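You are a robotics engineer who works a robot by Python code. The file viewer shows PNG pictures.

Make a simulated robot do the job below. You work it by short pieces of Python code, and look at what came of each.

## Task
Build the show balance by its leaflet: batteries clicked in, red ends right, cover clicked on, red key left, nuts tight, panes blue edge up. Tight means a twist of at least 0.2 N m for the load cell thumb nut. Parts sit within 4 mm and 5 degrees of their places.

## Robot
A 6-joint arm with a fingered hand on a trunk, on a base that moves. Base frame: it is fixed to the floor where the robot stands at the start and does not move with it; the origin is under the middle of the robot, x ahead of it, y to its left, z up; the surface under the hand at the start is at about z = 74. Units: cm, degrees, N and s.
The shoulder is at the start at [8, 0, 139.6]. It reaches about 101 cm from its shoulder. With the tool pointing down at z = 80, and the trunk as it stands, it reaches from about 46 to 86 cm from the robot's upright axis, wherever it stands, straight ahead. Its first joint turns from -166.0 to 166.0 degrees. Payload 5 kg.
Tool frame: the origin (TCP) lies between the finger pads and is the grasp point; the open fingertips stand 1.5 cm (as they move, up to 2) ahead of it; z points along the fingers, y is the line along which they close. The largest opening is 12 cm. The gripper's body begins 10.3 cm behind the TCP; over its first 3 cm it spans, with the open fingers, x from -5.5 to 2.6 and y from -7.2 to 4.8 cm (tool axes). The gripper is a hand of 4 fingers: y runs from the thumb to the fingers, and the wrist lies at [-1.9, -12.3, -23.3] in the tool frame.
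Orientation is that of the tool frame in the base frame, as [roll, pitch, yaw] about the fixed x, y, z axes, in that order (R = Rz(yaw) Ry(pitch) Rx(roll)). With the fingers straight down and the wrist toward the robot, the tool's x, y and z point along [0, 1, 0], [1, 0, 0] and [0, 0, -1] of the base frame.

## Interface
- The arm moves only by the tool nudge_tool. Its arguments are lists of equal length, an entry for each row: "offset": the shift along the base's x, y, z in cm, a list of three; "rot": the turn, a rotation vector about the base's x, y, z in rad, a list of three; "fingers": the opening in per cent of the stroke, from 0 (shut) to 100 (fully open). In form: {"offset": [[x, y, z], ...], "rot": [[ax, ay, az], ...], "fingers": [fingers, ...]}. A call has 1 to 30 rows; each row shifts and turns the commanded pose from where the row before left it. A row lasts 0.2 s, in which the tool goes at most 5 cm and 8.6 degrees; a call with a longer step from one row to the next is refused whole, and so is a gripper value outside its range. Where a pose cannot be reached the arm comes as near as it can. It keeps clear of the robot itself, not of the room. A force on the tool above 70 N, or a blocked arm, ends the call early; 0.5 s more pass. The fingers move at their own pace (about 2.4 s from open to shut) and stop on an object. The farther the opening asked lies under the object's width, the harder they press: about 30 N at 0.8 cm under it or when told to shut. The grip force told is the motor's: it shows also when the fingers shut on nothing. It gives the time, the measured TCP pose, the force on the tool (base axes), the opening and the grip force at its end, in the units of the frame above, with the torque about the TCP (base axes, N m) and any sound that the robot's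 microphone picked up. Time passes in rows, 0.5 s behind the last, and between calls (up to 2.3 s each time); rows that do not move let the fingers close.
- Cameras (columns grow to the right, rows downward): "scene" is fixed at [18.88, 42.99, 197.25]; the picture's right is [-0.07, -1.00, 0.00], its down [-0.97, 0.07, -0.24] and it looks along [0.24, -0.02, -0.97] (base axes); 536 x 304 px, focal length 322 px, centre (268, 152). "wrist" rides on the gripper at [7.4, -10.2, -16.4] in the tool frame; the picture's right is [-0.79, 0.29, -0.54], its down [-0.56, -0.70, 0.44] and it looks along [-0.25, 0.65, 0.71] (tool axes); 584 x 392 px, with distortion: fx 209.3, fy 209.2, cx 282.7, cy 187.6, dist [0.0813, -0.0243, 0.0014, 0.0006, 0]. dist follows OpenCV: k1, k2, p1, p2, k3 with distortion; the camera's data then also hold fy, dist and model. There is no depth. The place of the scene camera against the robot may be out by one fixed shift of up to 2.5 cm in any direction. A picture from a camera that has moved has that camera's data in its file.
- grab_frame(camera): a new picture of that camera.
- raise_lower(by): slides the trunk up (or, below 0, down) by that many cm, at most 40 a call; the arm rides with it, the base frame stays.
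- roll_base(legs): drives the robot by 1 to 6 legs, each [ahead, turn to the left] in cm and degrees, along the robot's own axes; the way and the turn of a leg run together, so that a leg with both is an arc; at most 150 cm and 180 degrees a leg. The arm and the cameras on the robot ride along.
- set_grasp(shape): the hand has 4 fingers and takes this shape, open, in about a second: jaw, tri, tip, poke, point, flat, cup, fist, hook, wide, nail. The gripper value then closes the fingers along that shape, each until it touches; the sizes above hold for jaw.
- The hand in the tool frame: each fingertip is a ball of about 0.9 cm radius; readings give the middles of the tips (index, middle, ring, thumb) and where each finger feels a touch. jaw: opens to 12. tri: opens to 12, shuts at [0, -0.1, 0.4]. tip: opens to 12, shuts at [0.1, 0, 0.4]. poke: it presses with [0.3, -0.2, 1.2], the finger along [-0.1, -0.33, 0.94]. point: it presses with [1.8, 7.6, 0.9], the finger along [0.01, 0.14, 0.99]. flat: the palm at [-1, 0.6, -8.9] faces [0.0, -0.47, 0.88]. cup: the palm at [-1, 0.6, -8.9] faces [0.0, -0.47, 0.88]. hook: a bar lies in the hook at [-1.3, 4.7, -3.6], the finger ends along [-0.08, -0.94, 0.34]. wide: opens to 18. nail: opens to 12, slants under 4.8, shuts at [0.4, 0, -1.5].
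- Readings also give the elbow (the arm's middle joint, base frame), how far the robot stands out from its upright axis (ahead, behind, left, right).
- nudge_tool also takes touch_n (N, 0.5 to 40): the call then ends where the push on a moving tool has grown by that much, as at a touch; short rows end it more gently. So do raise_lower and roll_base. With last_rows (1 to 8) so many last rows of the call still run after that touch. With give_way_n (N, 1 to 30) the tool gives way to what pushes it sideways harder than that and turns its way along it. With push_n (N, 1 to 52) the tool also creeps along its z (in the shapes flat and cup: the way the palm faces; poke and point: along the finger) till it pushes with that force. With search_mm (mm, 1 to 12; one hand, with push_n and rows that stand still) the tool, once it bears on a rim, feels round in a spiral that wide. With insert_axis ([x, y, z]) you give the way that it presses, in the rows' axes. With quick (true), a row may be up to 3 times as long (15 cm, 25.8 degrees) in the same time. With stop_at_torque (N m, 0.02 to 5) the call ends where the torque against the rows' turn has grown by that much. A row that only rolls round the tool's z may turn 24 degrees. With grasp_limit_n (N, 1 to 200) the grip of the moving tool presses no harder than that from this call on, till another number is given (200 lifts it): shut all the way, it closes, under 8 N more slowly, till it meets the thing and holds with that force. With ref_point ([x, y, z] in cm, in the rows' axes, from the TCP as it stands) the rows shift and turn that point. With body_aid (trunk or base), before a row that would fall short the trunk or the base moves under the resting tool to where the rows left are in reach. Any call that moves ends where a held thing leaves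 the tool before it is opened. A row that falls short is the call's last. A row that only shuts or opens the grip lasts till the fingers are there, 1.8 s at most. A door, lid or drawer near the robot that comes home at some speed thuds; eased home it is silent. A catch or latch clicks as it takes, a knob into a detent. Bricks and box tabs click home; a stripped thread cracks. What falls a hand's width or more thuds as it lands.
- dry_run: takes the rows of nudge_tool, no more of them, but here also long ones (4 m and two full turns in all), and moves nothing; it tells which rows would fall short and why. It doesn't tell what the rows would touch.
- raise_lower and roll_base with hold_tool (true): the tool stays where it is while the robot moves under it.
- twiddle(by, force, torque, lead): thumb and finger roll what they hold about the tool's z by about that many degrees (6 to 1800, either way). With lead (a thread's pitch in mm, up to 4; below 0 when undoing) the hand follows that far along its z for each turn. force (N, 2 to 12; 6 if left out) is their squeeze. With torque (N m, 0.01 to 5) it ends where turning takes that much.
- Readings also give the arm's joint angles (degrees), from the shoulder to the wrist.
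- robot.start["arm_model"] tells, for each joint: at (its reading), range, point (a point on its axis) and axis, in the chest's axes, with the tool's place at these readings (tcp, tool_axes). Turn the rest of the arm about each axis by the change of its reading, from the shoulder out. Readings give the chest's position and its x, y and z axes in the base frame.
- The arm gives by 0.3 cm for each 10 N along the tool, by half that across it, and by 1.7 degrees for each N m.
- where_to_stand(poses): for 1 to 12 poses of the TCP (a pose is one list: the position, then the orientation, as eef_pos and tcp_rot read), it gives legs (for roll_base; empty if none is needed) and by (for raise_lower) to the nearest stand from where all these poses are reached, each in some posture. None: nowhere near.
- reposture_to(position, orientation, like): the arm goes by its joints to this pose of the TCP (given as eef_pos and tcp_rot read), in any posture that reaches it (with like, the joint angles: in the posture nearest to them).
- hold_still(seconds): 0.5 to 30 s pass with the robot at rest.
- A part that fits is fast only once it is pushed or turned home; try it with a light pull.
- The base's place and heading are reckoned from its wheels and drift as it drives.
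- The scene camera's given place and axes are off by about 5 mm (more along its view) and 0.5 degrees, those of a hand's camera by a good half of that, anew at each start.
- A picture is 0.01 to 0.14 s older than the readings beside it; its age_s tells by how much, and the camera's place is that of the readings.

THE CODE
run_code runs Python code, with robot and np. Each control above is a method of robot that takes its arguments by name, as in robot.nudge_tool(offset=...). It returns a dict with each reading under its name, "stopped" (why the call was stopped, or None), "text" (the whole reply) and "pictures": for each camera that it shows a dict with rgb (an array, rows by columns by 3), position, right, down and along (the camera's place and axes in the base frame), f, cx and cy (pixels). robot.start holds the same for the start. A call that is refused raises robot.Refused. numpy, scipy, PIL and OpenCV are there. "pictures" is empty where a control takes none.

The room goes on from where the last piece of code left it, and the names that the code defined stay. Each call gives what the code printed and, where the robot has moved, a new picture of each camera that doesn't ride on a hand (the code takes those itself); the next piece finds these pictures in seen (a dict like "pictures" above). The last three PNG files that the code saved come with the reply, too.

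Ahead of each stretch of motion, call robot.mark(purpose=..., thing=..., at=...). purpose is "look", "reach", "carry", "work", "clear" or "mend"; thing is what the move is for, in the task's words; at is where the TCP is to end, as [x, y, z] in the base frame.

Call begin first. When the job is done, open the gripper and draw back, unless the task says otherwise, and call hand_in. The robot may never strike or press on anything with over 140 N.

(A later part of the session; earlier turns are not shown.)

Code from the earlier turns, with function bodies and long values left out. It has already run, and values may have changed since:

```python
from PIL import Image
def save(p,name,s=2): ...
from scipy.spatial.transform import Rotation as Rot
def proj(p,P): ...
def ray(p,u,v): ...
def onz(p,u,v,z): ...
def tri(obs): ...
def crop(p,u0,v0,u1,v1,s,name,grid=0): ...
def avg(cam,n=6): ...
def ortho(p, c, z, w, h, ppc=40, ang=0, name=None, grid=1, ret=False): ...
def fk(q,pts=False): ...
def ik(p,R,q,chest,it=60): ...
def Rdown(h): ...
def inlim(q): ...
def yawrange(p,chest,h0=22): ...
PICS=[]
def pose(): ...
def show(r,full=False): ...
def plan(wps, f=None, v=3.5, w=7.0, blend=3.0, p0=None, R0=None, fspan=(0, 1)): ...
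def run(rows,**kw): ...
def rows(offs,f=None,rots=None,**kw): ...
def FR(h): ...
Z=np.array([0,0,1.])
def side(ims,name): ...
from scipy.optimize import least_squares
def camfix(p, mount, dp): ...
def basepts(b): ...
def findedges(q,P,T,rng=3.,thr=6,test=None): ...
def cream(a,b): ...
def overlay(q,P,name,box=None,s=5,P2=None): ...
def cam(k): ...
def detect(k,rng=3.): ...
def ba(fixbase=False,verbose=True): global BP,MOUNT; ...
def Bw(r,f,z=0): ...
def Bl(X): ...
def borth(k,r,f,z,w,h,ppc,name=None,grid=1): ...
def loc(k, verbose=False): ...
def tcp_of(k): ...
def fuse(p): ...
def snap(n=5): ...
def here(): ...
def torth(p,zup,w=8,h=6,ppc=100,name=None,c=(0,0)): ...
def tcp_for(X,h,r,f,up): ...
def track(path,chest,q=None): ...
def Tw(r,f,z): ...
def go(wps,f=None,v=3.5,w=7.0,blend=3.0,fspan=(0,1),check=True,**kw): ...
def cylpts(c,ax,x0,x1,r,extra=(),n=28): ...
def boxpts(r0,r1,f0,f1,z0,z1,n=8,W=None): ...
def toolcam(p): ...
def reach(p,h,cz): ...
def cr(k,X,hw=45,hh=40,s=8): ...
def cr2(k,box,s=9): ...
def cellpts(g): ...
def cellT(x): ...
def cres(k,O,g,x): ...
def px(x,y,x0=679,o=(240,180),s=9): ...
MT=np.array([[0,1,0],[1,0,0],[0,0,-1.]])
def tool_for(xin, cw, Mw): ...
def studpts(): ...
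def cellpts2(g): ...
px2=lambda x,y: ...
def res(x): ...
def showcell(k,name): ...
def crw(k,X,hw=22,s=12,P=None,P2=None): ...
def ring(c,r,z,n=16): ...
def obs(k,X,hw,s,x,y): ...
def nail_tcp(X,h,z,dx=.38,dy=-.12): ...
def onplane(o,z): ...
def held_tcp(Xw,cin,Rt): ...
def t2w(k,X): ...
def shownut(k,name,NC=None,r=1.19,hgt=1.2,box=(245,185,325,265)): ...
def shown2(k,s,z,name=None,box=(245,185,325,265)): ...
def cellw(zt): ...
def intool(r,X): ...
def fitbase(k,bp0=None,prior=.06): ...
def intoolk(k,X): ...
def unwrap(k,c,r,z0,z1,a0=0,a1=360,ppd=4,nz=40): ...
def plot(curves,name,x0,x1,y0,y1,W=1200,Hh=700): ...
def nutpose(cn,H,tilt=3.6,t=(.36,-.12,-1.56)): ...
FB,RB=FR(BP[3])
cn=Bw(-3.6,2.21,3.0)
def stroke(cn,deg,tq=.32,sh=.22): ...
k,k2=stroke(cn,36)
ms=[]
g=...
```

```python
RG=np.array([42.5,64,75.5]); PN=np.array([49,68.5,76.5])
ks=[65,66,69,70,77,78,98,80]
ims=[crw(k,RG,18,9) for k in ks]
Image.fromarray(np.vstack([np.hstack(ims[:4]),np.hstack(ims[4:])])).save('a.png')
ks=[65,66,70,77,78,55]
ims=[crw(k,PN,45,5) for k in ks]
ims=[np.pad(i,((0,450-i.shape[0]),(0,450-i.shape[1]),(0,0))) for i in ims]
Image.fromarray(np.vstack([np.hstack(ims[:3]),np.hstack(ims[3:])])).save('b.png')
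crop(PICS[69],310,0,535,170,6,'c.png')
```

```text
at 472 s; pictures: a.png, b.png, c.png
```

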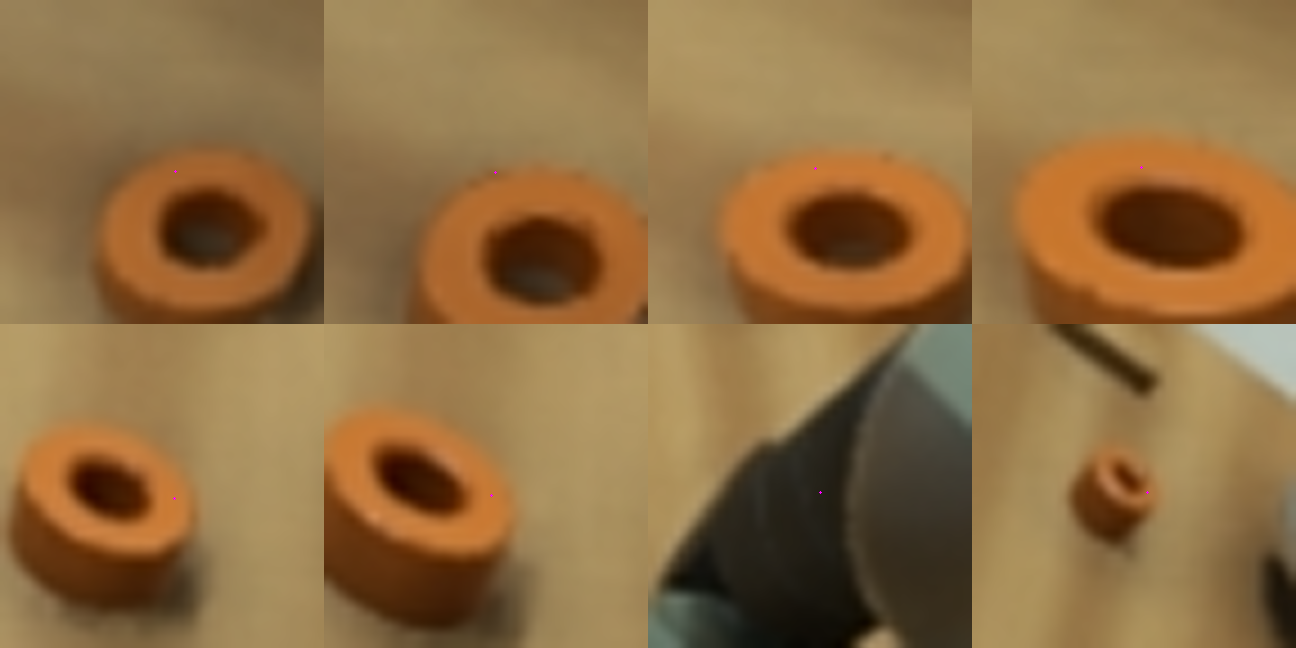

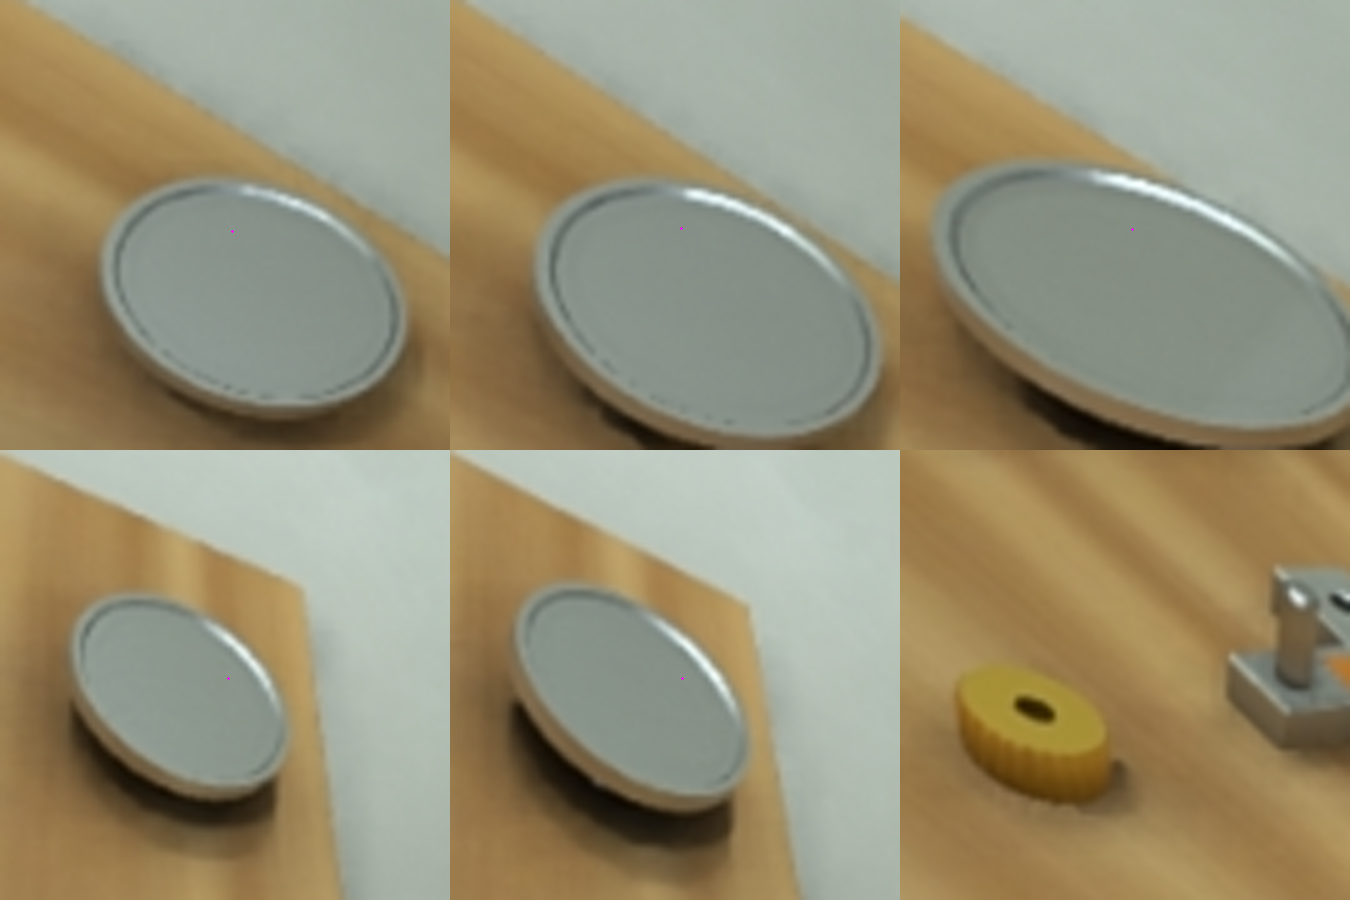

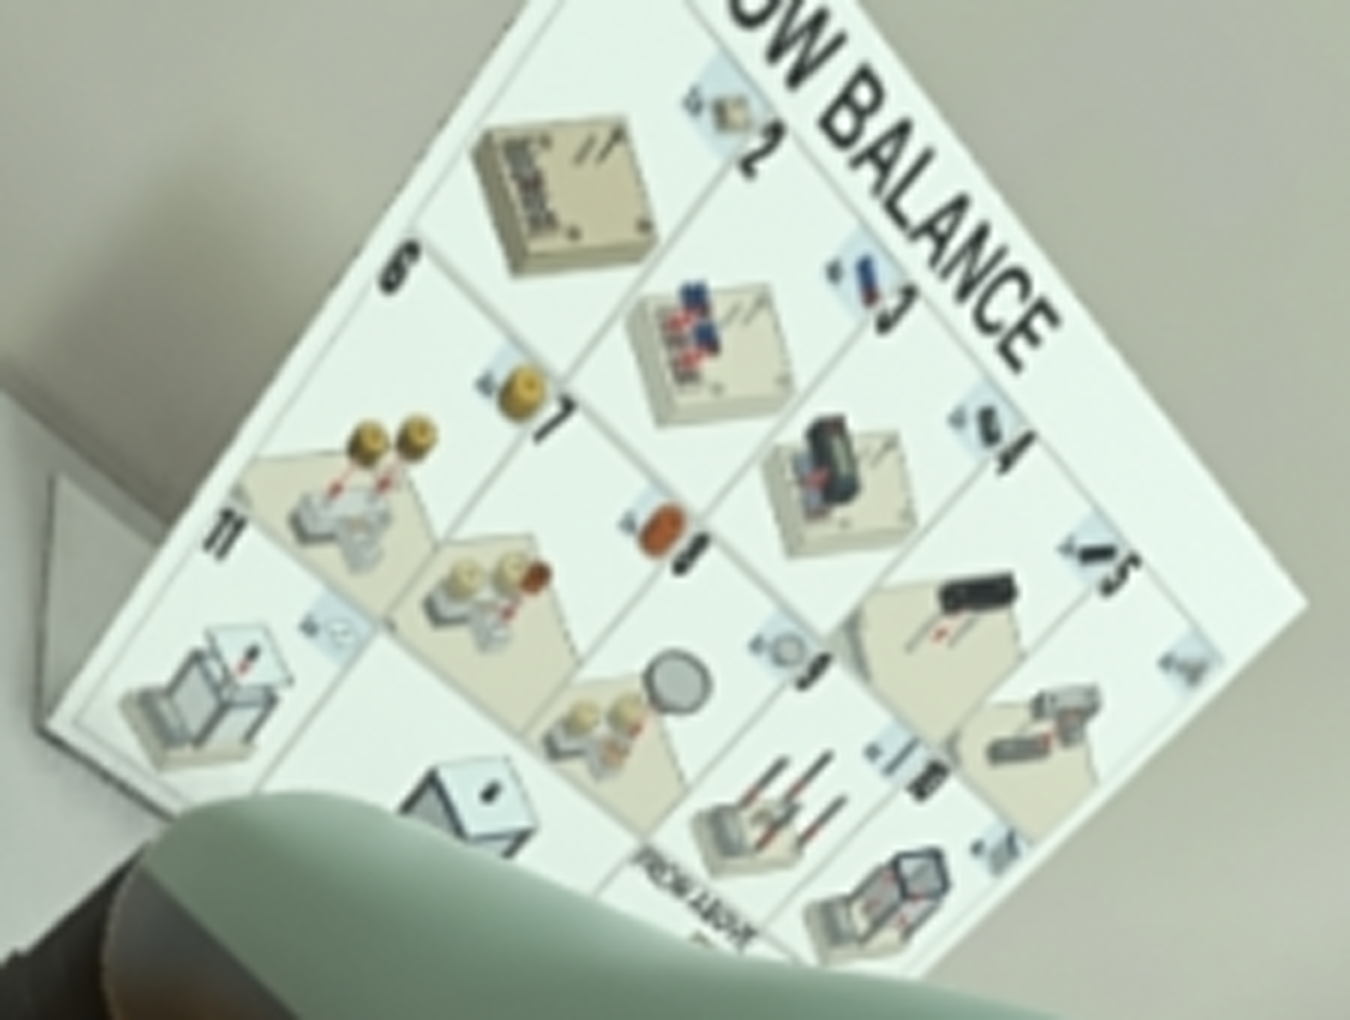

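```python
rg,e=tri([obs(65,RG,18,9,211,228),obs(66,RG,18,9,543-324,260),obs(69,RG,18,9,849-648,229),obs(70,RG,18,9,1170-972,226),obs(77,RG,18,9,110,488-324),obs(78,RG,18,9,421-324,480-324)]); print(rg,np.round(e,2))
ks=[66,70,78]
side([crw(k,rg-[0,0,.4],20,11,np.vstack([ring(rg,.9,rg[2],24),ring(rg,.42,rg[2],12)]),ring(rg,.9,rg[2]-.8,24)) for k in ks],'a.png')
# pan: fit the rim's top circle to edge points
def rimpts(k,pts): return [obs(k,PN,45,5,x,y) for x,y in pts]
E={65:[(101,270),(125,210),(210,178),(300,197),(380,255),(408,315),(385,370),(280,410),(180,385),(125,335)],
   66:[(85,280),(110,210),(200,178),(300,200),(390,262),(430,340),(405,395),(310,428),(200,395),(120,340)],
   77:[(70,205),(90,160),(140,143),(210,163),(265,215),(289,278),(270,322),(215,338),(150,318),(90,260)],
   78:[(65,190),(85,148),(130,133),(200,152),(265,215),(298,295),(283,335),(240,347),(170,322),(95,255)]}
OO=sum([rimpts(k,v) for k,v in E.items()],[])
def res(x): return [np.linalg.norm(onplane(o,x[2])[:2]-x[:2])-x[3] for o in OO]
s=least_squares(res,[48,68,76.5,3],loss='soft_l1',f_scale=.05); print(s.x,np.std(s.fun)); pn=s.x[:3]; PR=s.x[3]
side([crw(k,pn-[0,0,.5],48,5,ring(pn,PR,pn[2],40),np.vstack([ring(pn,PR,pn[2]-.45,40),ring(pn,.8,74.85,16)])) for k in (70,78,66)],'b.png')
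```

```text
[41.992 63.131 76.01 ] [[-0.31  1.33]
 [-0.65 -1.41]
 [-0.24 -0.08]
 [ 1.34  0.15]
 [-0.01  0.41]
 [ 0.15 -0.42]]
[48.095 66.831 76.832  2.888] 0.0975610048584435
at 472 s; pictures: a.png, b.png
```

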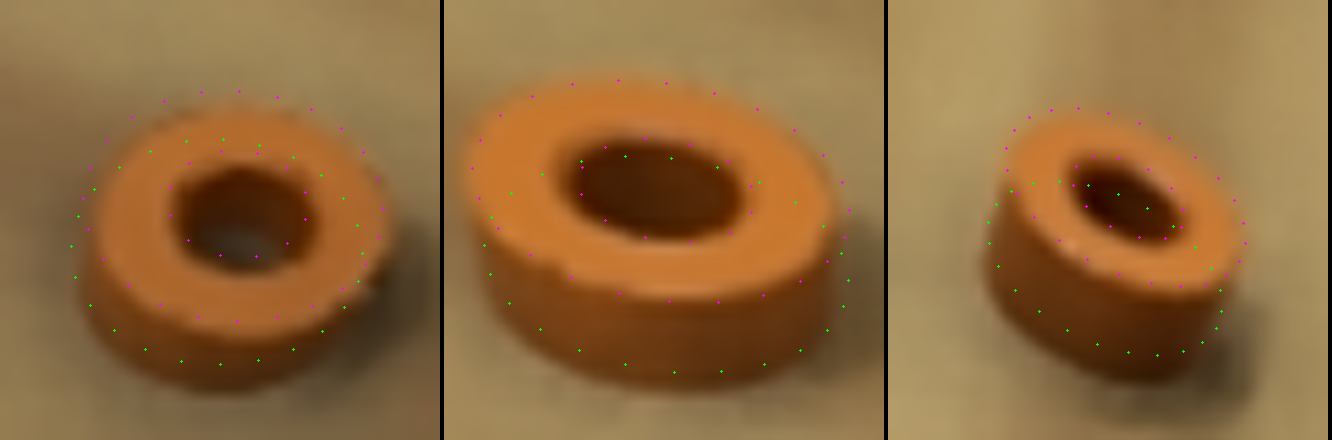

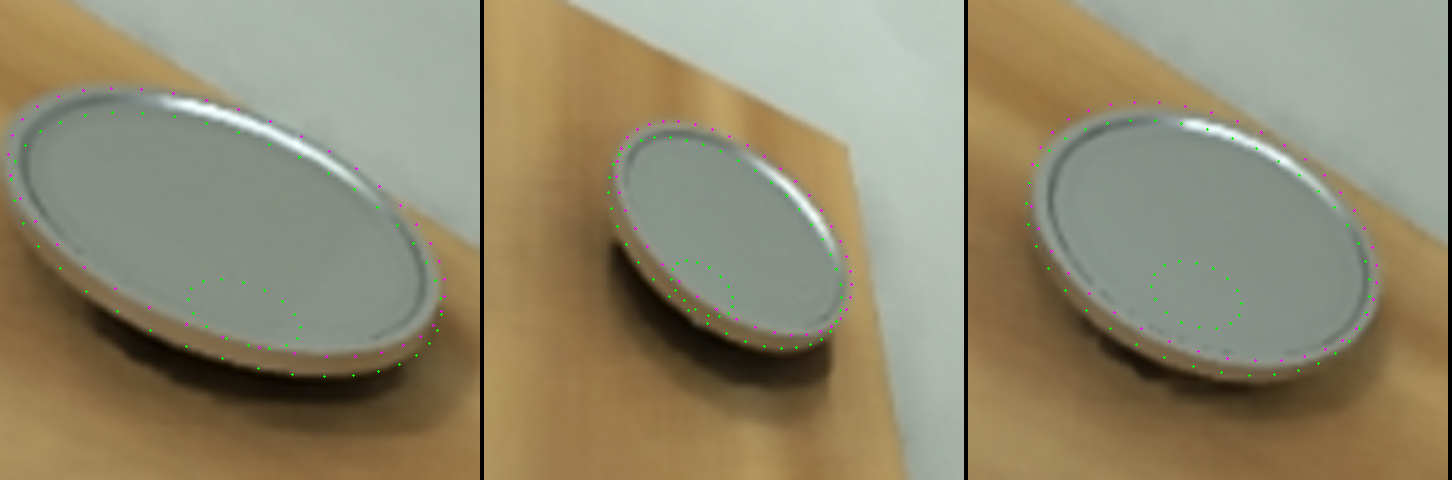

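```python
for nm,X,z in (('ring',rg,74.2),('pan',pn,77.)):
    for h in (-15,23,45,60,70,80,90):
        print(nm,h,reach([X[0],X[1],z],h,131.2),reach([X[0],X[1],z+4.5],h,131.2))
ortho(cam(69),(43,63),75.0,24,22,40,0,'a.png',2); ortho(cam(77),(43,63),75.0,24,22,40,0,'b.png',2);
```

```text
ring -15 (1, -67, 0.87, False) (32, -83, 0.0, True)
ring 23 (55, -66, 0.0, True) (63, -73, 0.0, True)
ring 45 (61, -59, 0.0, True) (69, -66, 0.0, True)
ring 60 (61, -57, 0.0, True) (69, -64, 0.0, True)
ring 70 (60, -57, 0.0, True) (67, -64, 0.0, True)
ring 80 (56, -58, 0.0, True) (64, -66, 0.0, True)
ring 90 (51, -60, 0.0, True) (59, -67, 0.0, True)
pan -15 (21, -75, 4.78, True) (-1, -69, 3.03, False)
pan 23 (33, -57, 0.0, True) (44, -65, 0.0, True)
pan 45 (42, -52, 0.0, True) (52, -61, 0.0, True)
pan 60 (42, -51, 0.0, True) (51, -59, 0.0, True)
pan 70 (38, -50, 0.0, True) (48, -59, 0.0, True)
pan 80 (30, -49, 0.0, True) (43, -59, 0.0, True)
pan 90 (4, -42, 0.43, True) (34, -59, 0.01, True)
at 472 s; pictures: a.png, b.png
```

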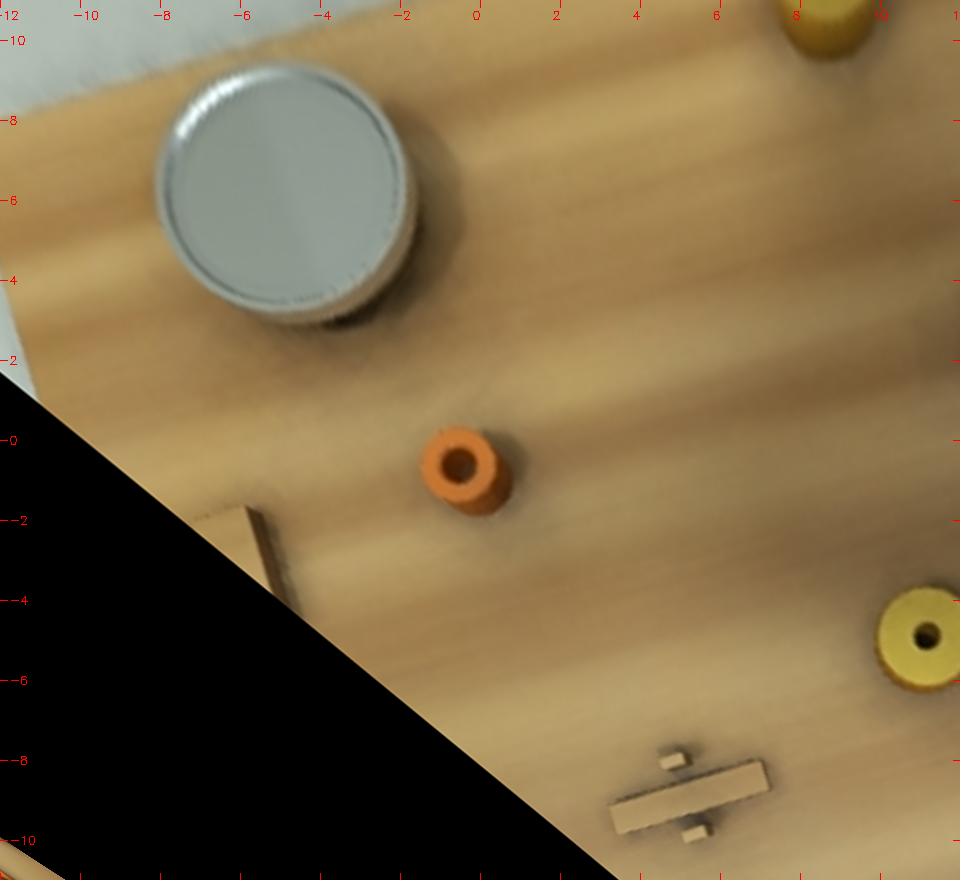

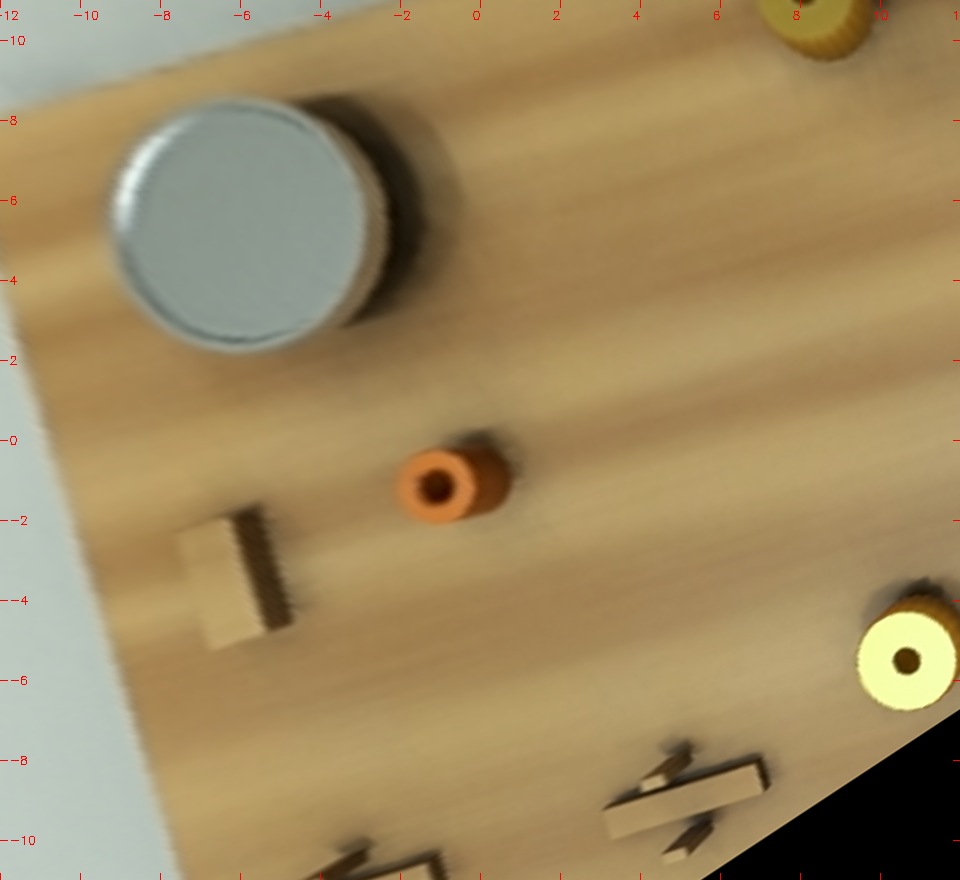

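```python
robot.mark(purpose='clear',thing='second thumb nut',at=(here()[0]+[0,0,3.5]).tolist())
r=rows([[0,0,0]],f=25)
p0,R0=pose()
H=76.; rg[2]=75.87
def tilted(H,t): return Rot.from_rotvec(np.radians(t)*FR(H)[1]).as_matrix()@Rdown(H)
Rt=tilted(H,2); T=rg-Rt@np.array([.34,-.13,-1.6])+[0,0,3.4]
robot.mark(purpose='reach',thing='orange ring',at=(T-[0,0,3.4]).tolist())
r=go([(p0+[0,0,3.6],None),(np.r_[p0[:2]*.4+T[:2]*.6,82.],Rt),(T+[0,0,1.5],Rt),(T,Rt)],f=24,v=4,w=7,blend=2.)
p=snap(); k2=len(PICS)-1
Image.fromarray(crw(k2,rg-[0,0,.5],45,9,np.vstack([ring(rg,.9,rg[2],24),[rg]]),ring(rg,.9,rg[2]-1.,24))).save('b.png')
save(p,'a.png',2)
```

```text
t473.3 pos [51.58, 35.19, 79.5] h 106.1 z [-0.011, 0.044, -0.999] F [-0.3, -0.3, 0.6] M [0.03, 0.0, -0.01] w 3.13 gf 0.1 stop: None
    mean force: [0.19, 0.98, 0.41]
    fingertips: [[0.34, 2.54, -1.48], [-1.12, -0.42, -5.78], [-3.29, -0.97, -6.61], [0.32, -2.47, -1.72]]
    joints allow a turn about the tool's z of: [160.0, -50.0]
t476.0 pos [42.28, 63.15, 77.6] h 76.1 z [0.008, 0.038, -0.999] F [-0.2, -0.3, 0.0] M [0.0, -0.03, 0.02] w 2.9 gf 0.1 stop: None
    fingertips: [[0.39, 2.36, -1.54], [-1.07, -0.39, -5.43], [-3.36, -0.84, -6.49], [0.29, -2.41, -1.71]]
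    joints allow a turn about the tool's z of: [90.0, -40.0]
pic 107
at 476 s; pictures: scene, b.png, a.png
```

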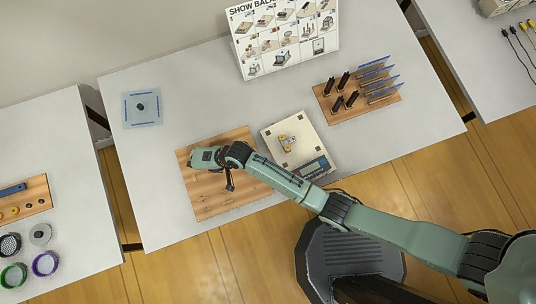

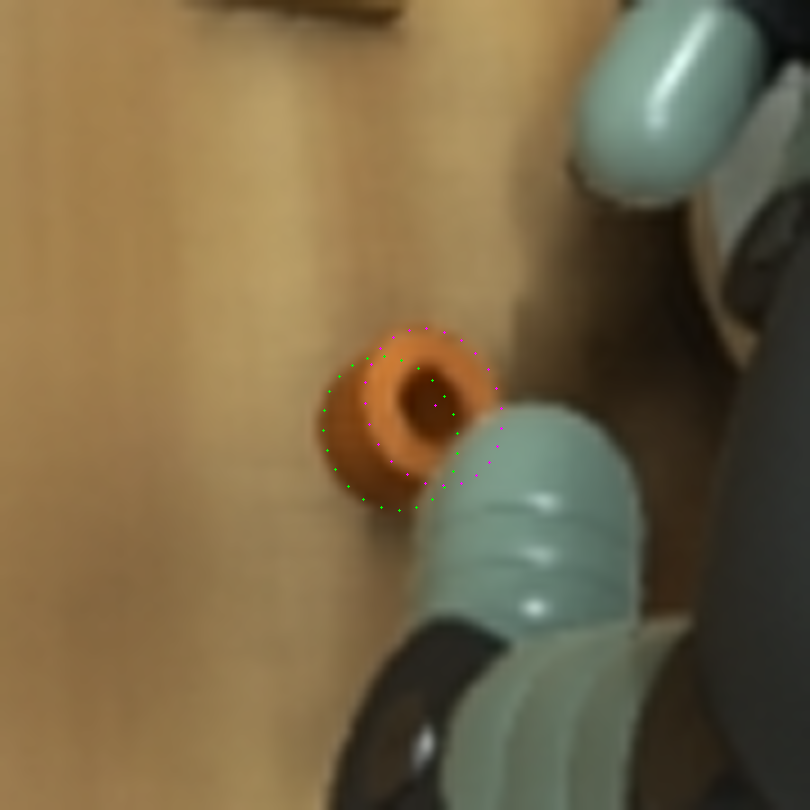

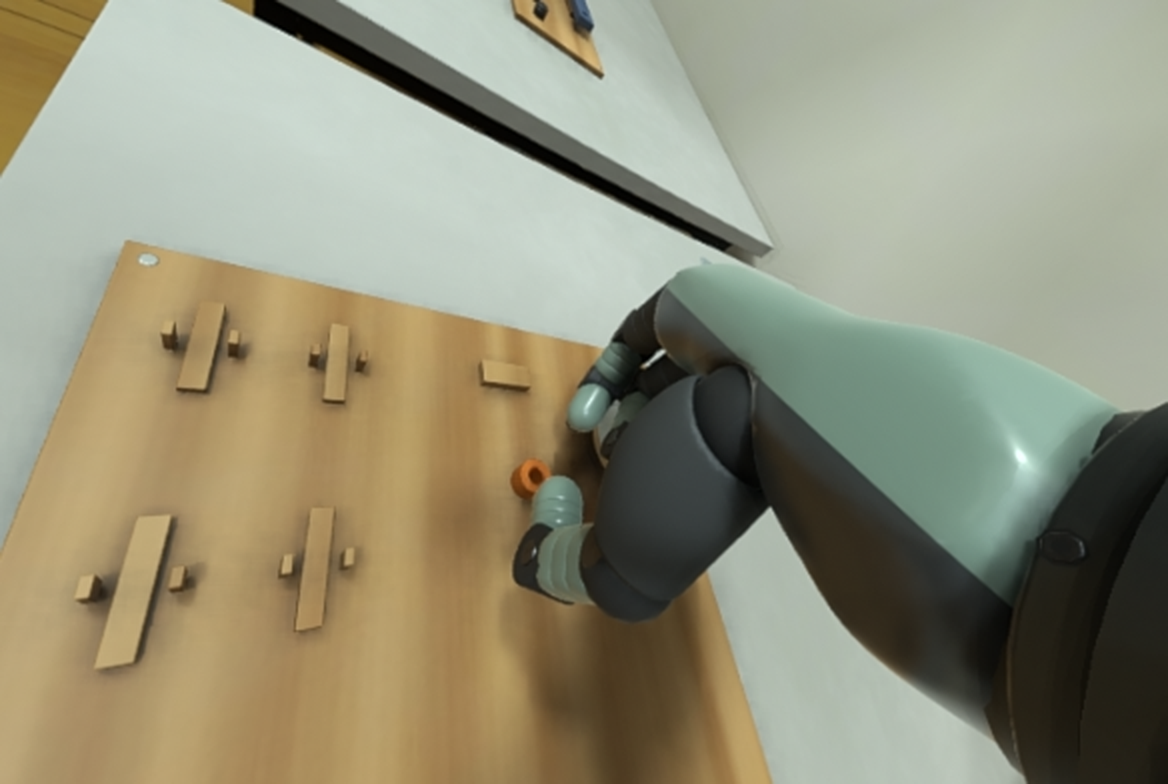

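```python
X=onplane(obs(107,rg-[0,0,.5],45,9,431,402),75.87); print(X,rg,here()[0])
X=.7*X+.3*rg
T=X-Rt@np.array([.34,-.13,-1.62]); print(T)
p0,R0=here(); d=T-p0
offs=[[d[0]*.5,d[1]*.5,-.5]]*2+[[0,0,-.5]]*3+[[0,0,(d[2]+2.5+.35)/2]]*2+[[0,0,-.12]]*6
r=rows(offs,touch_n=2)
p=snap(); k=len(PICS)-1
Image.fromarray(crw(k,X-[0,0,.5],45,9,np.vstack([ring(X,.9,X[2],24),[X]]),ring(X,.9,X[2]-1.,24))).save('b.png'); print(intoolk(k,X))
```

```text
[41.941 63.154 75.87 ] [41.992 63.131 75.87 ] [42.277 63.152 77.665]
[42.331 63.245 74.256]
t479.0 pos [42.39, 63.31, 74.11] h 76.2 z [0.007, 0.038, -0.999] F [1.0, 1.7, 1.8] M [-0.05, 0.02, 0.0] w 2.95 gf 0.1 stop: stopped in row 13: the force on the tool changed by as much as was asked; the commanded pose now lies on the row's line, as far along as the tool got
    fingertips: [[0.39, 2.36, -1.54], [-1.07, -0.39, -5.43], [-3.36, -0.84, -6.49], [0.29, -2.41, -1.71]]
    touch: [-, -, -, [0.35, -2.48, -0.71]]
    joints allow a turn about the tool's z of: [90.0, -40.0]
    stopped in row 13: the force on the tool changed by as much as was asked; the commanded pose now lies on the row's line, as far along as the tool got
pic 108
[ 0.414 -0.206 -1.638]
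at 479 s; pictures: scene, b.png
```

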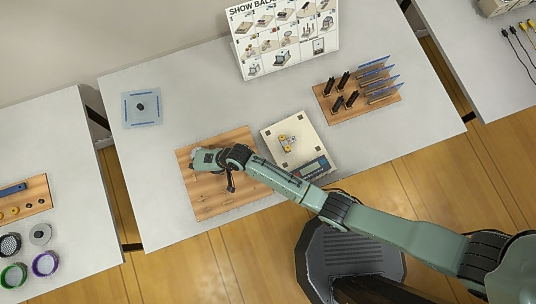

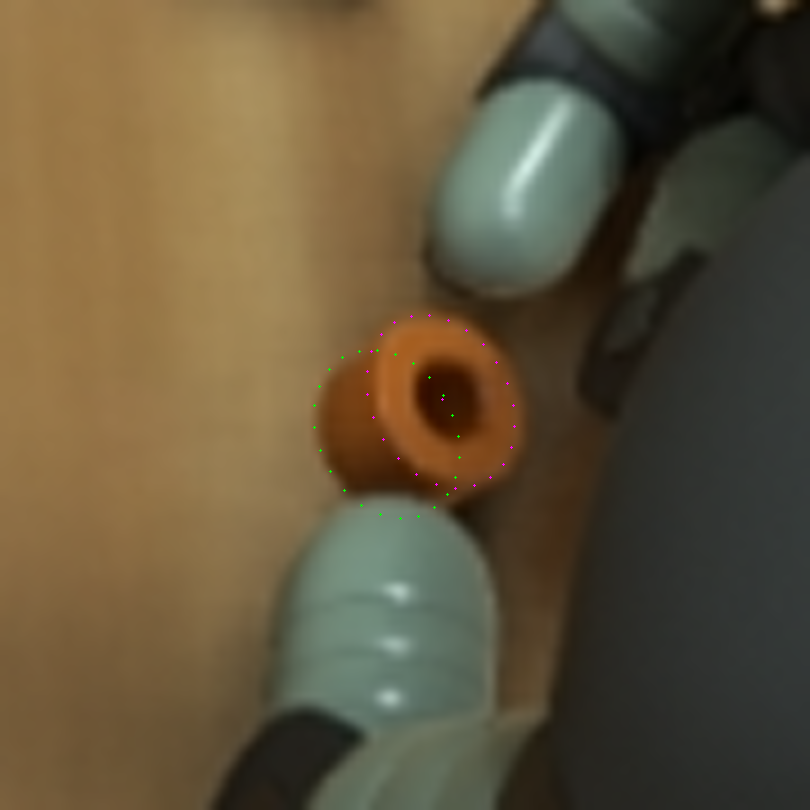

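```python
r=rows([[0,0,0]]*2,f=0,grasp_limit_n=5,push_n=3)
robot.mark(purpose='carry',thing='orange ring',at=Bw(0,0,1.3).tolist())
r=rows([[0,0,.4],[0,0,.8],[0,0,.8],[0,0,.8],[0,0,.6]])
p=snap(); crop(p,250,180,335,270,9,'b.png',10)
pin,e=None,None
ims=[crw(k,Bw(0,0,3.3),22,10,np.array([Bw(0,0,4.2),Bw(0,0,2.03)]),np.vstack([ring(Bw(0,0),.35,Bw(0,0,z)[2],12) for z in (2.03,4.0)])) for k in (100,101,104)]
side(ims,'a.png')
```

```text
t480.7 pos [42.54, 63.42, 74.27] h 76.2 z [0.008, 0.039, -0.999] F [0.4, 0.7, 2.7] M [-0.02, 0.01, -0.03] w 1.31 gf 4.9 stop: None
    mean force: [-0.01, -0.08, 2.02]
    fingertips: [[0.49, 1.42, -1.51], [-1.11, -0.37, -6.47], [-3.28, -0.84, -7.25], [0.25, -1.89, -1.67]]
    touch: [[0.6, 0.73, -1.27], -, -, [0.33, -1.16, -1.56]]
    joints allow a turn about the tool's z of: [80.0, -40.0]
t482.1 pos [42.4, 63.38, 77.33] h 76.2 z [0.008, 0.039, -0.999] F [-0.3, 0.1, -0.4] M [0.03, 0.04, 0.01] w 1.27 gf 4.8 stop: None
    fingertips: [[0.47, 1.36, -1.41], [-1.11, -0.29, -6.77], [-3.3, -0.59, -7.58], [0.3, -1.86, -1.73]]
    touch: [[0.61, 0.71, -1.46], -, -, [0.3, -1.1, -1.62]]
    joints allow a turn about the tool's z of: [90.0, -40.0]
pic 109
at 482 s; pictures: scene, b.png, a.png
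```

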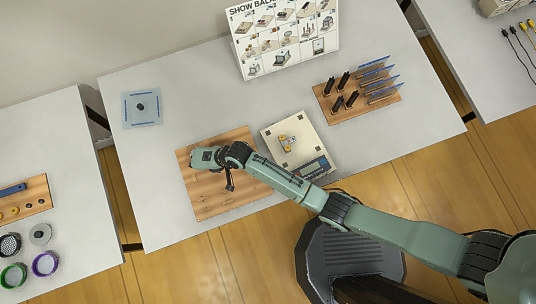

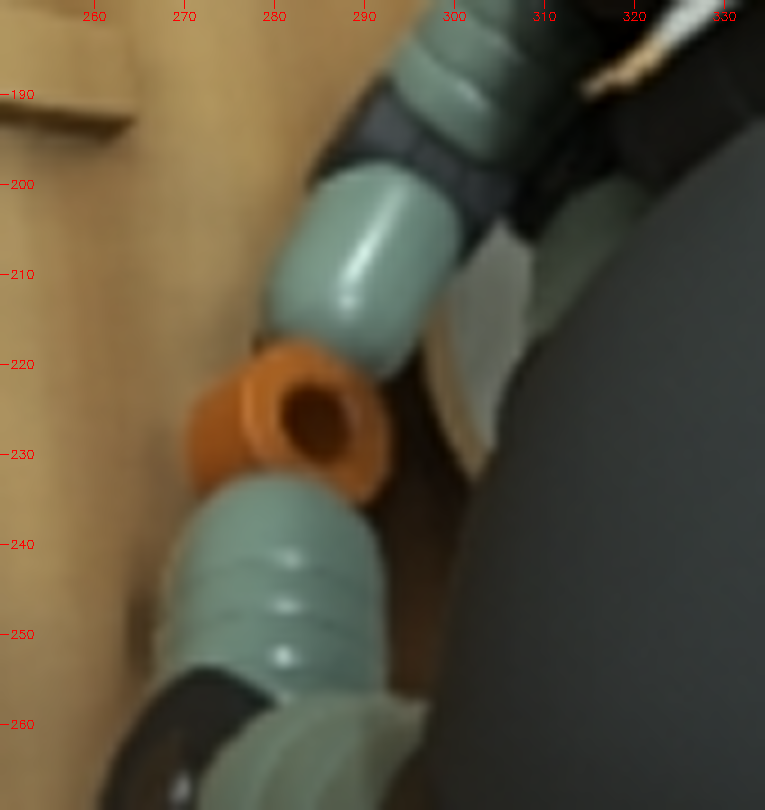

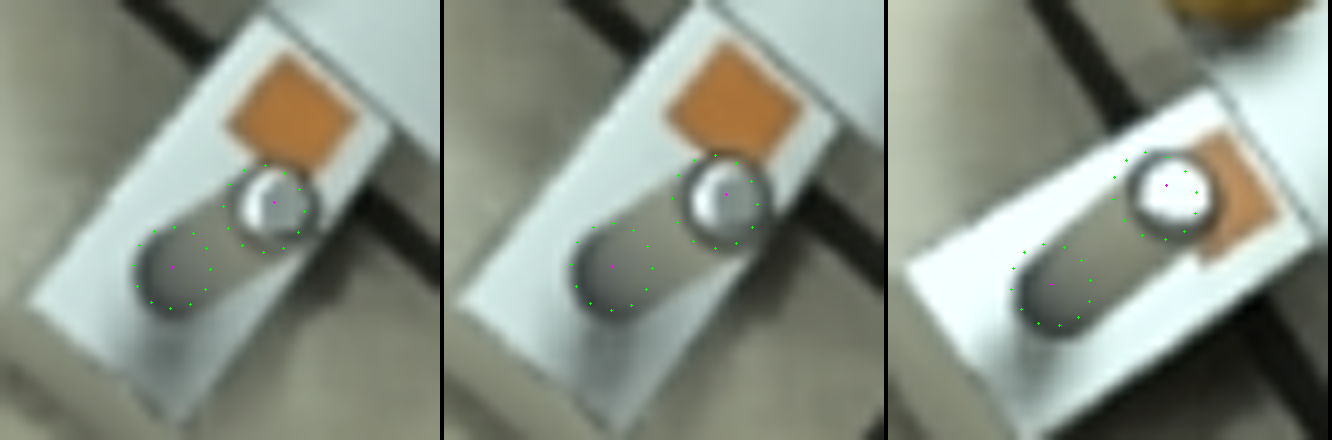

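```python
pp=[Bl(onplane(obs(k,Bw(0,0,3.3),22,10,x,y),Bw(0,0,4.2)[2])) for k,x,y in ((100,277,205),(101,284,202),(104,284,194))]; print(np.round(pp,3))
pb=[Bl(onplane(obs(k,Bw(0,0,3.3),22,10,x,y),Bw(0,0,2.03)[2])) for k,x,y in ((100,174,274),(101,169,272),(104,168,293))]; print(np.round(pb,3))
PIN=(np.mean(pp,0)[:2]+np.mean(pb,0)[:2])/2; print(PIN)
tc=toolcam(PICS[109]); NC=onplane((tc,250+316/9-.5,180+421/9-.5),1.75); print(NC)
H=32.; Rt=tilted(H,2); T=held_tcp(Bw(*PIN,4.7+1.0),NC,Rt); print(T)
p0,R0=here()
robot.mark(purpose='carry',thing='orange ring',at=(T-[0,0,2.6]).tolist())
r=go([(np.r_[p0[:2]+[1,-3.5],T[2]+1.],None),(T+[0,0,1.],Rt),(T,Rt)],v=3.5,w=7,blend=2.)
p=snap(); k=len(PICS)-1; q=loc(k); fitbase(k)
def showring(k,name):
    ax=MT@PICS[k]['tR'].T@Z
    Pn=t2w(k,np.vstack([ring(NC,.9,NC[2],24),ring(NC-ax,.9,NC[2]-1,24),[NC]]))
    print('bottom centre',Bl(t2w(k,NC-ax)).round(3))
    return overlay(cam(k),Pn,name,box=(245,185,325,265),s=10,P2=np.vstack([ring(Bw(*PIN),.36,Bw(0,0,z)[2],12) for z in (2.03,4.0)]))
showring(k,'a.png'); save(p,'b.png',2)
```

```text
[[0.002 0.036 4.2  ]
 [0.039 0.045 4.2  ]
 [0.    0.078 4.2  ]]
[[0.035 0.051 2.03 ]
 [0.033 0.039 2.03 ]
 [0.005 0.081 2.03 ]]
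[0.019 0.055]
[-0.213  0.509  1.75 ]
[51.361 30.526 81.922]
t485.2 pos [51.28, 30.31, 82.1] h 31.7 z [0.024, 0.017, -1.0] F [-0.2, 0.0, 0.1] M [-0.02, 0.01, 0.01] w 1.26 gf 4.8 stop: None
    fingertips: [[0.47, 1.36, -1.41], [-1.11, -0.29, -6.77], [-3.3, -0.59, -7.58], [0.3, -1.86, -1.73]]
    touch: [[0.46, 0.65, -1.48], -, -, [0.28, -1.06, -1.55]]
    joints allow a turn about the tool's z of: [80.0, -100.0]
pic 110
loc 110 [ 0.129  0.129 -0.045 -0.029 -0.021  0.263] 53 rms 0.70
110 [-0.133 -0.135 -0.369 -0.    -0.    -0.047 -0.009  0.004 -0.   ] 0.38
bottom centre [0.2   0.113 4.803]
at 485 s; pictures: scene, a.png, b.png
```

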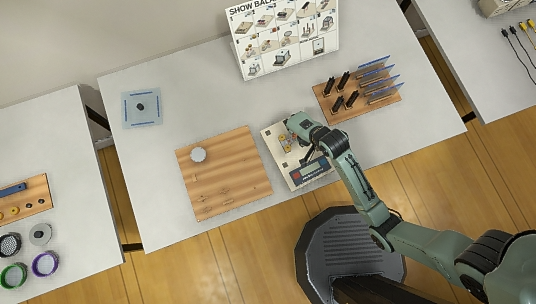

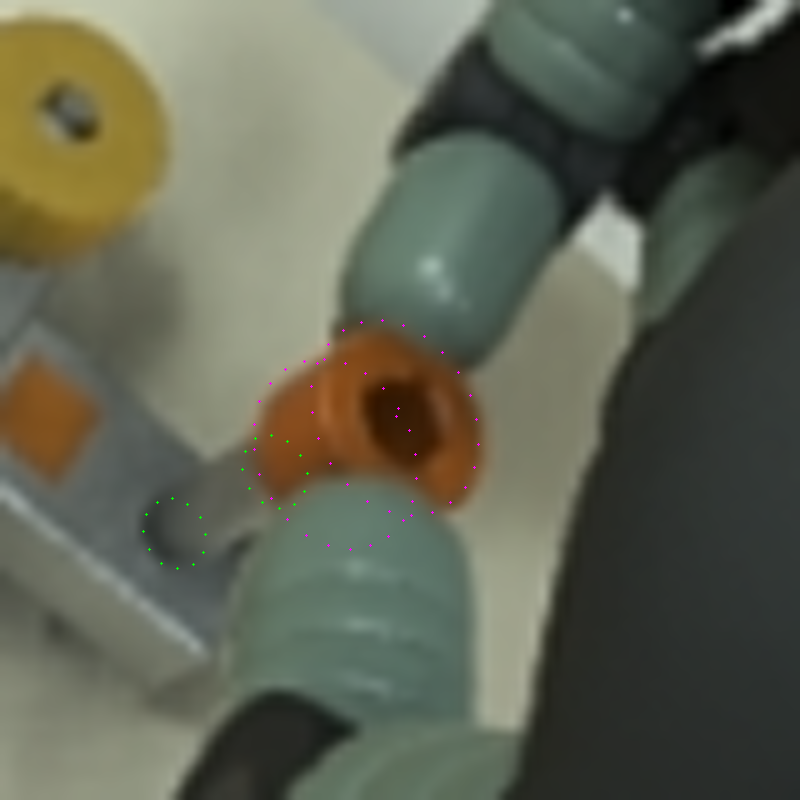

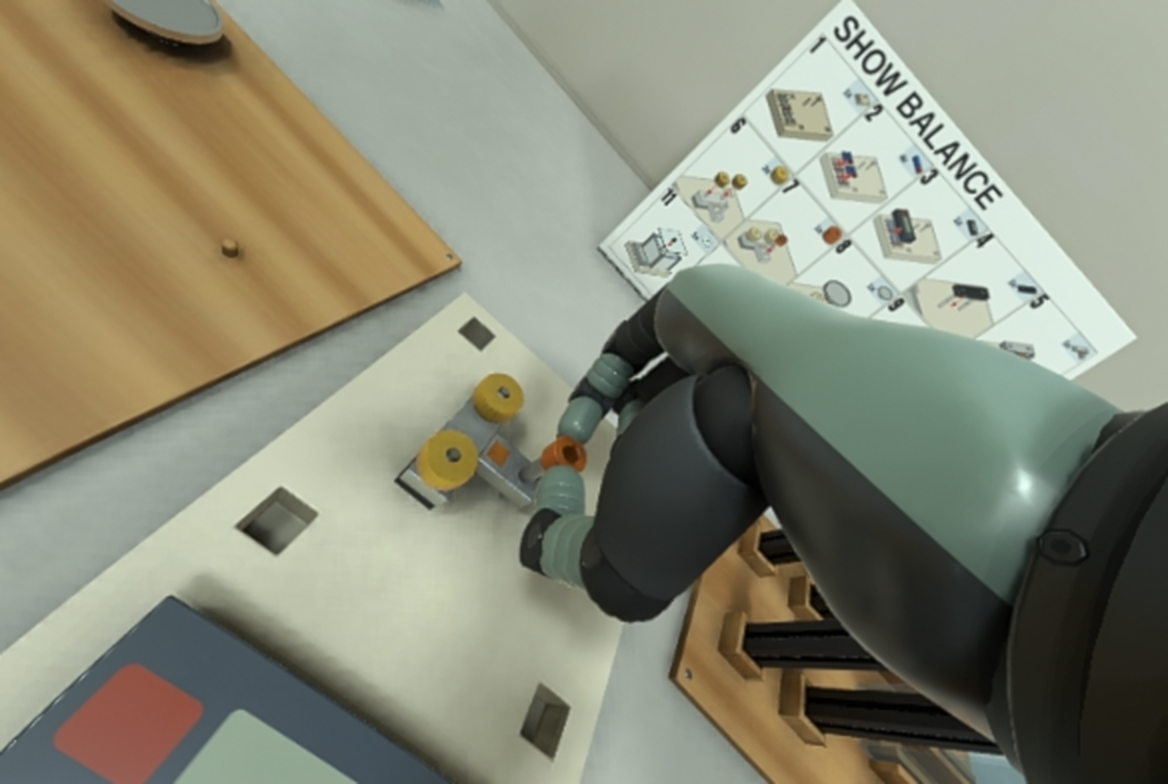

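```python
NC=onplane((toolcam(PICS[110]),245+401/10-.5,185+420/10-.5),1.75); print(NC)
d=-.215*RB-.055*FB
r=rows([d*.5-[0,0,.06],d*.5-[0,0,.06],[0,0,-.12]]+[[0,0,-.13]]*6+[[0,0,-.3]]*4+[[0,0,-.12]]*6,touch_n=2.2)
p=snap(); k=len(PICS)-1; q=loc(k); showring(k,'a.png');
```

```text
[-0.234  0.503  1.75 ]
t489.3 pos [51.27, 30.63, 79.42] h 31.5 z [0.024, 0.017, -1.0] F [0.2, -0.3, 0.5] M [0.01, -0.01, 0.01] w 1.26 gf 5.0 stop: stopped in row 18: the force on the tool changed by as much as was asked; the commanded pose now lies on the row's line, as far along as the tool got
    fingertips: [[0.51, 1.39, -1.46], [-1.11, -0.29, -6.77], [-3.3, -0.59, -7.58], [0.3, -1.86, -1.73]]
    touch: [[0.52, 0.65, -1.55], -, -, [0.3, -1.16, -1.72]]
    joints allow a turn about the tool's z of: [90.0, -100.0]
    stopped in row 18: the force on the tool changed by as much as was asked; the commanded pose now lies on the row's line, as far along as the tool got
pic 111
loc 111 [ 0.079  0.059 -0.007  0.089 -0.075  0.026] 55 rms 0.49
bottom centre [-0.061  0.121  2.181]
at 489 s; pictures: scene, a.png
```

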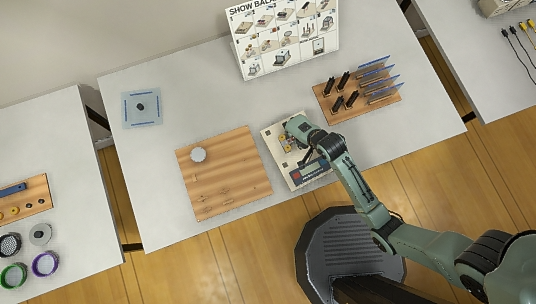

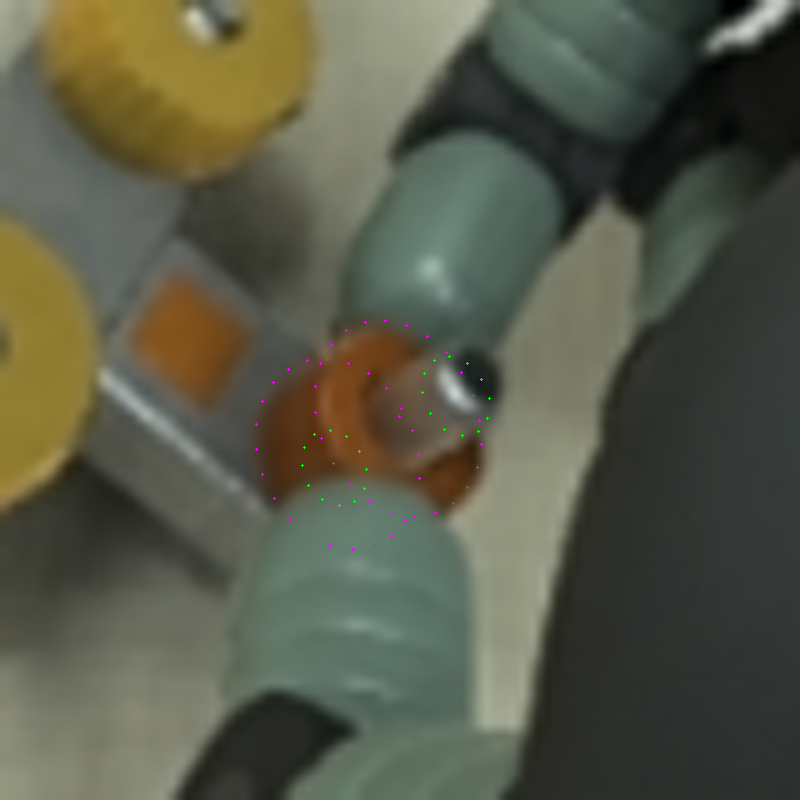

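```python
robot.mark(purpose='clear',thing='orange ring',at=(here()[0]+[0,0,4]).tolist())
r=rows([[0,0,0]],f=24)
p=snap(3); k=len(PICS)-1; loc(k)
p0,R0=pose()
H=45.; Rt=tilted(H,1.2); T=pn-[0,0,.22]-Rt@np.array([0,-.12,.42]); print(T)
robot.mark(purpose='reach',thing='pan',at=T.tolist())
r=go([(p0+[0,0,4.2],None),(np.r_[p0[:2]*.35+T[:2]*.65,83.5],Rt),(T+[0,0,5.5],Rt),(T+[0,0,3.6],Rt)],f=61,v=4,w=7,blend=2.,fspan=(.3,.9))
p=snap(); k2=len(PICS)-1
Image.fromarray(crw(k2,pn,55,8,ring(pn,PR,pn[2],40),ring(pn,PR,pn[2]-.45,40))).save('b.png')
Image.fromarray(crw(k,Bw(0,0,3),40,8,np.vstack([ring(Bw(*PIN),.9,Bw(0,0,z)[2],24) for z in (2.03,3.03)]))).save('a.png')
```

```text
t490.8 pos [51.28, 30.63, 79.39] h 31.5 z [0.025, 0.016, -1.0] F [0.2, -0.3, 0.9] M [0.05, -0.02, -0.02] w 2.92 gf 0.1 stop: None
    mean force: [0.04, -0.35, 0.36]
    fingertips: [[0.26, 2.43, -1.44], [-1.13, -0.44, -5.62], [-3.32, -0.82, -6.57], [0.28, -2.56, -1.64]]
    joints allow a turn about the tool's z of: [90.0, -100.0]
pic 112
loc 112 [ 0.08   0.047  0.004  0.087 -0.076  0.031] 55 rms 0.48
[48.174 66.91  77.034]
t493.8 pos [48.08, 66.85, 80.65] h 45.1 z [0.015, 0.015, -1.0] F [0.1, -0.6, -0.4] M [0.02, 0.03, -0.01] w 7.14 gf 0.1 stop: None
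    fingertips: [[0.04, 4.57, 0.43], [-1.13, -0.44, -5.62], [-3.32, -0.82, -6.57], [0.05, -4.76, 0.31]]
    joints allow a turn about the tool's z of: [40.0, -50.0]
pic 113
at 494 s; pictures: scene, b.png, a.png
```

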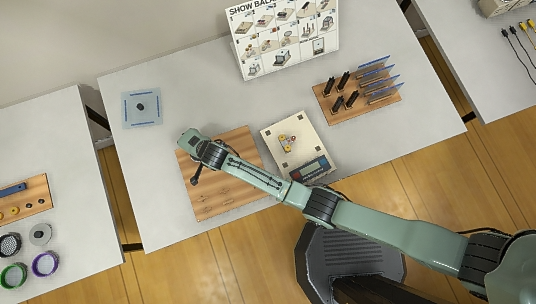

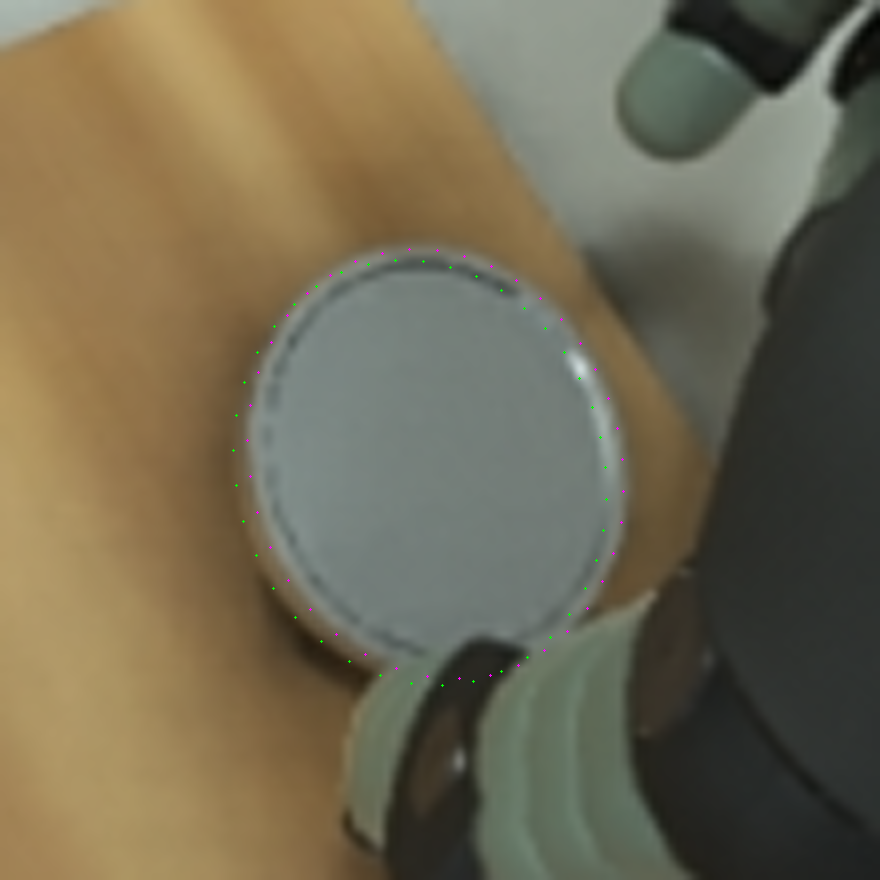

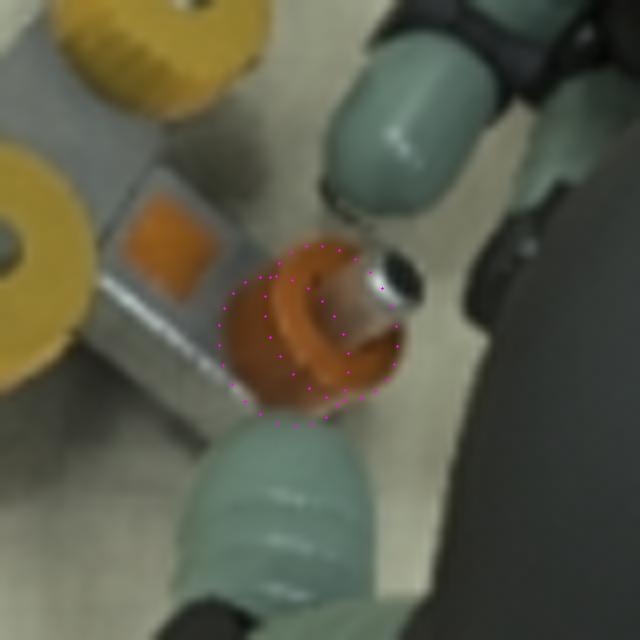

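```python
pn2=pn+[.02,-.02,.03]
T=pn2-[0,0,.24]-Rt@np.array([0.02,-.12,.42])
r=go([(T+[0,0,1.5],Rt),(T,Rt)],v=1.3,blend=.8)
p=snap(); k=len(PICS)-1; print(intoolk(k,pn2))
Image.fromarray(crw(k,pn2,55,8,ring(pn2,PR,pn2[2],40),ring(pn2,PR,pn2[2]-.45,40))).save('b.png')
```

```text
t495.2 pos [48.22, 67.01, 76.96] h 45.2 z [0.016, 0.016, -1.0] F [0.5, -0.1, -0.5] M [0.0, 0.03, -0.02] w 7.14 gf 0.1 stop: None
    fingertips: [[0.04, 4.57, 0.43], [-1.13, -0.44, -5.62], [-3.32, -0.82, -6.57], [0.05, -4.76, 0.31]]
    joints allow a turn about the tool's z of: [30.0, -40.0]
pic 114
[ 0.064 -0.21   0.146]
at 495 s; pictures: scene, b.png
```

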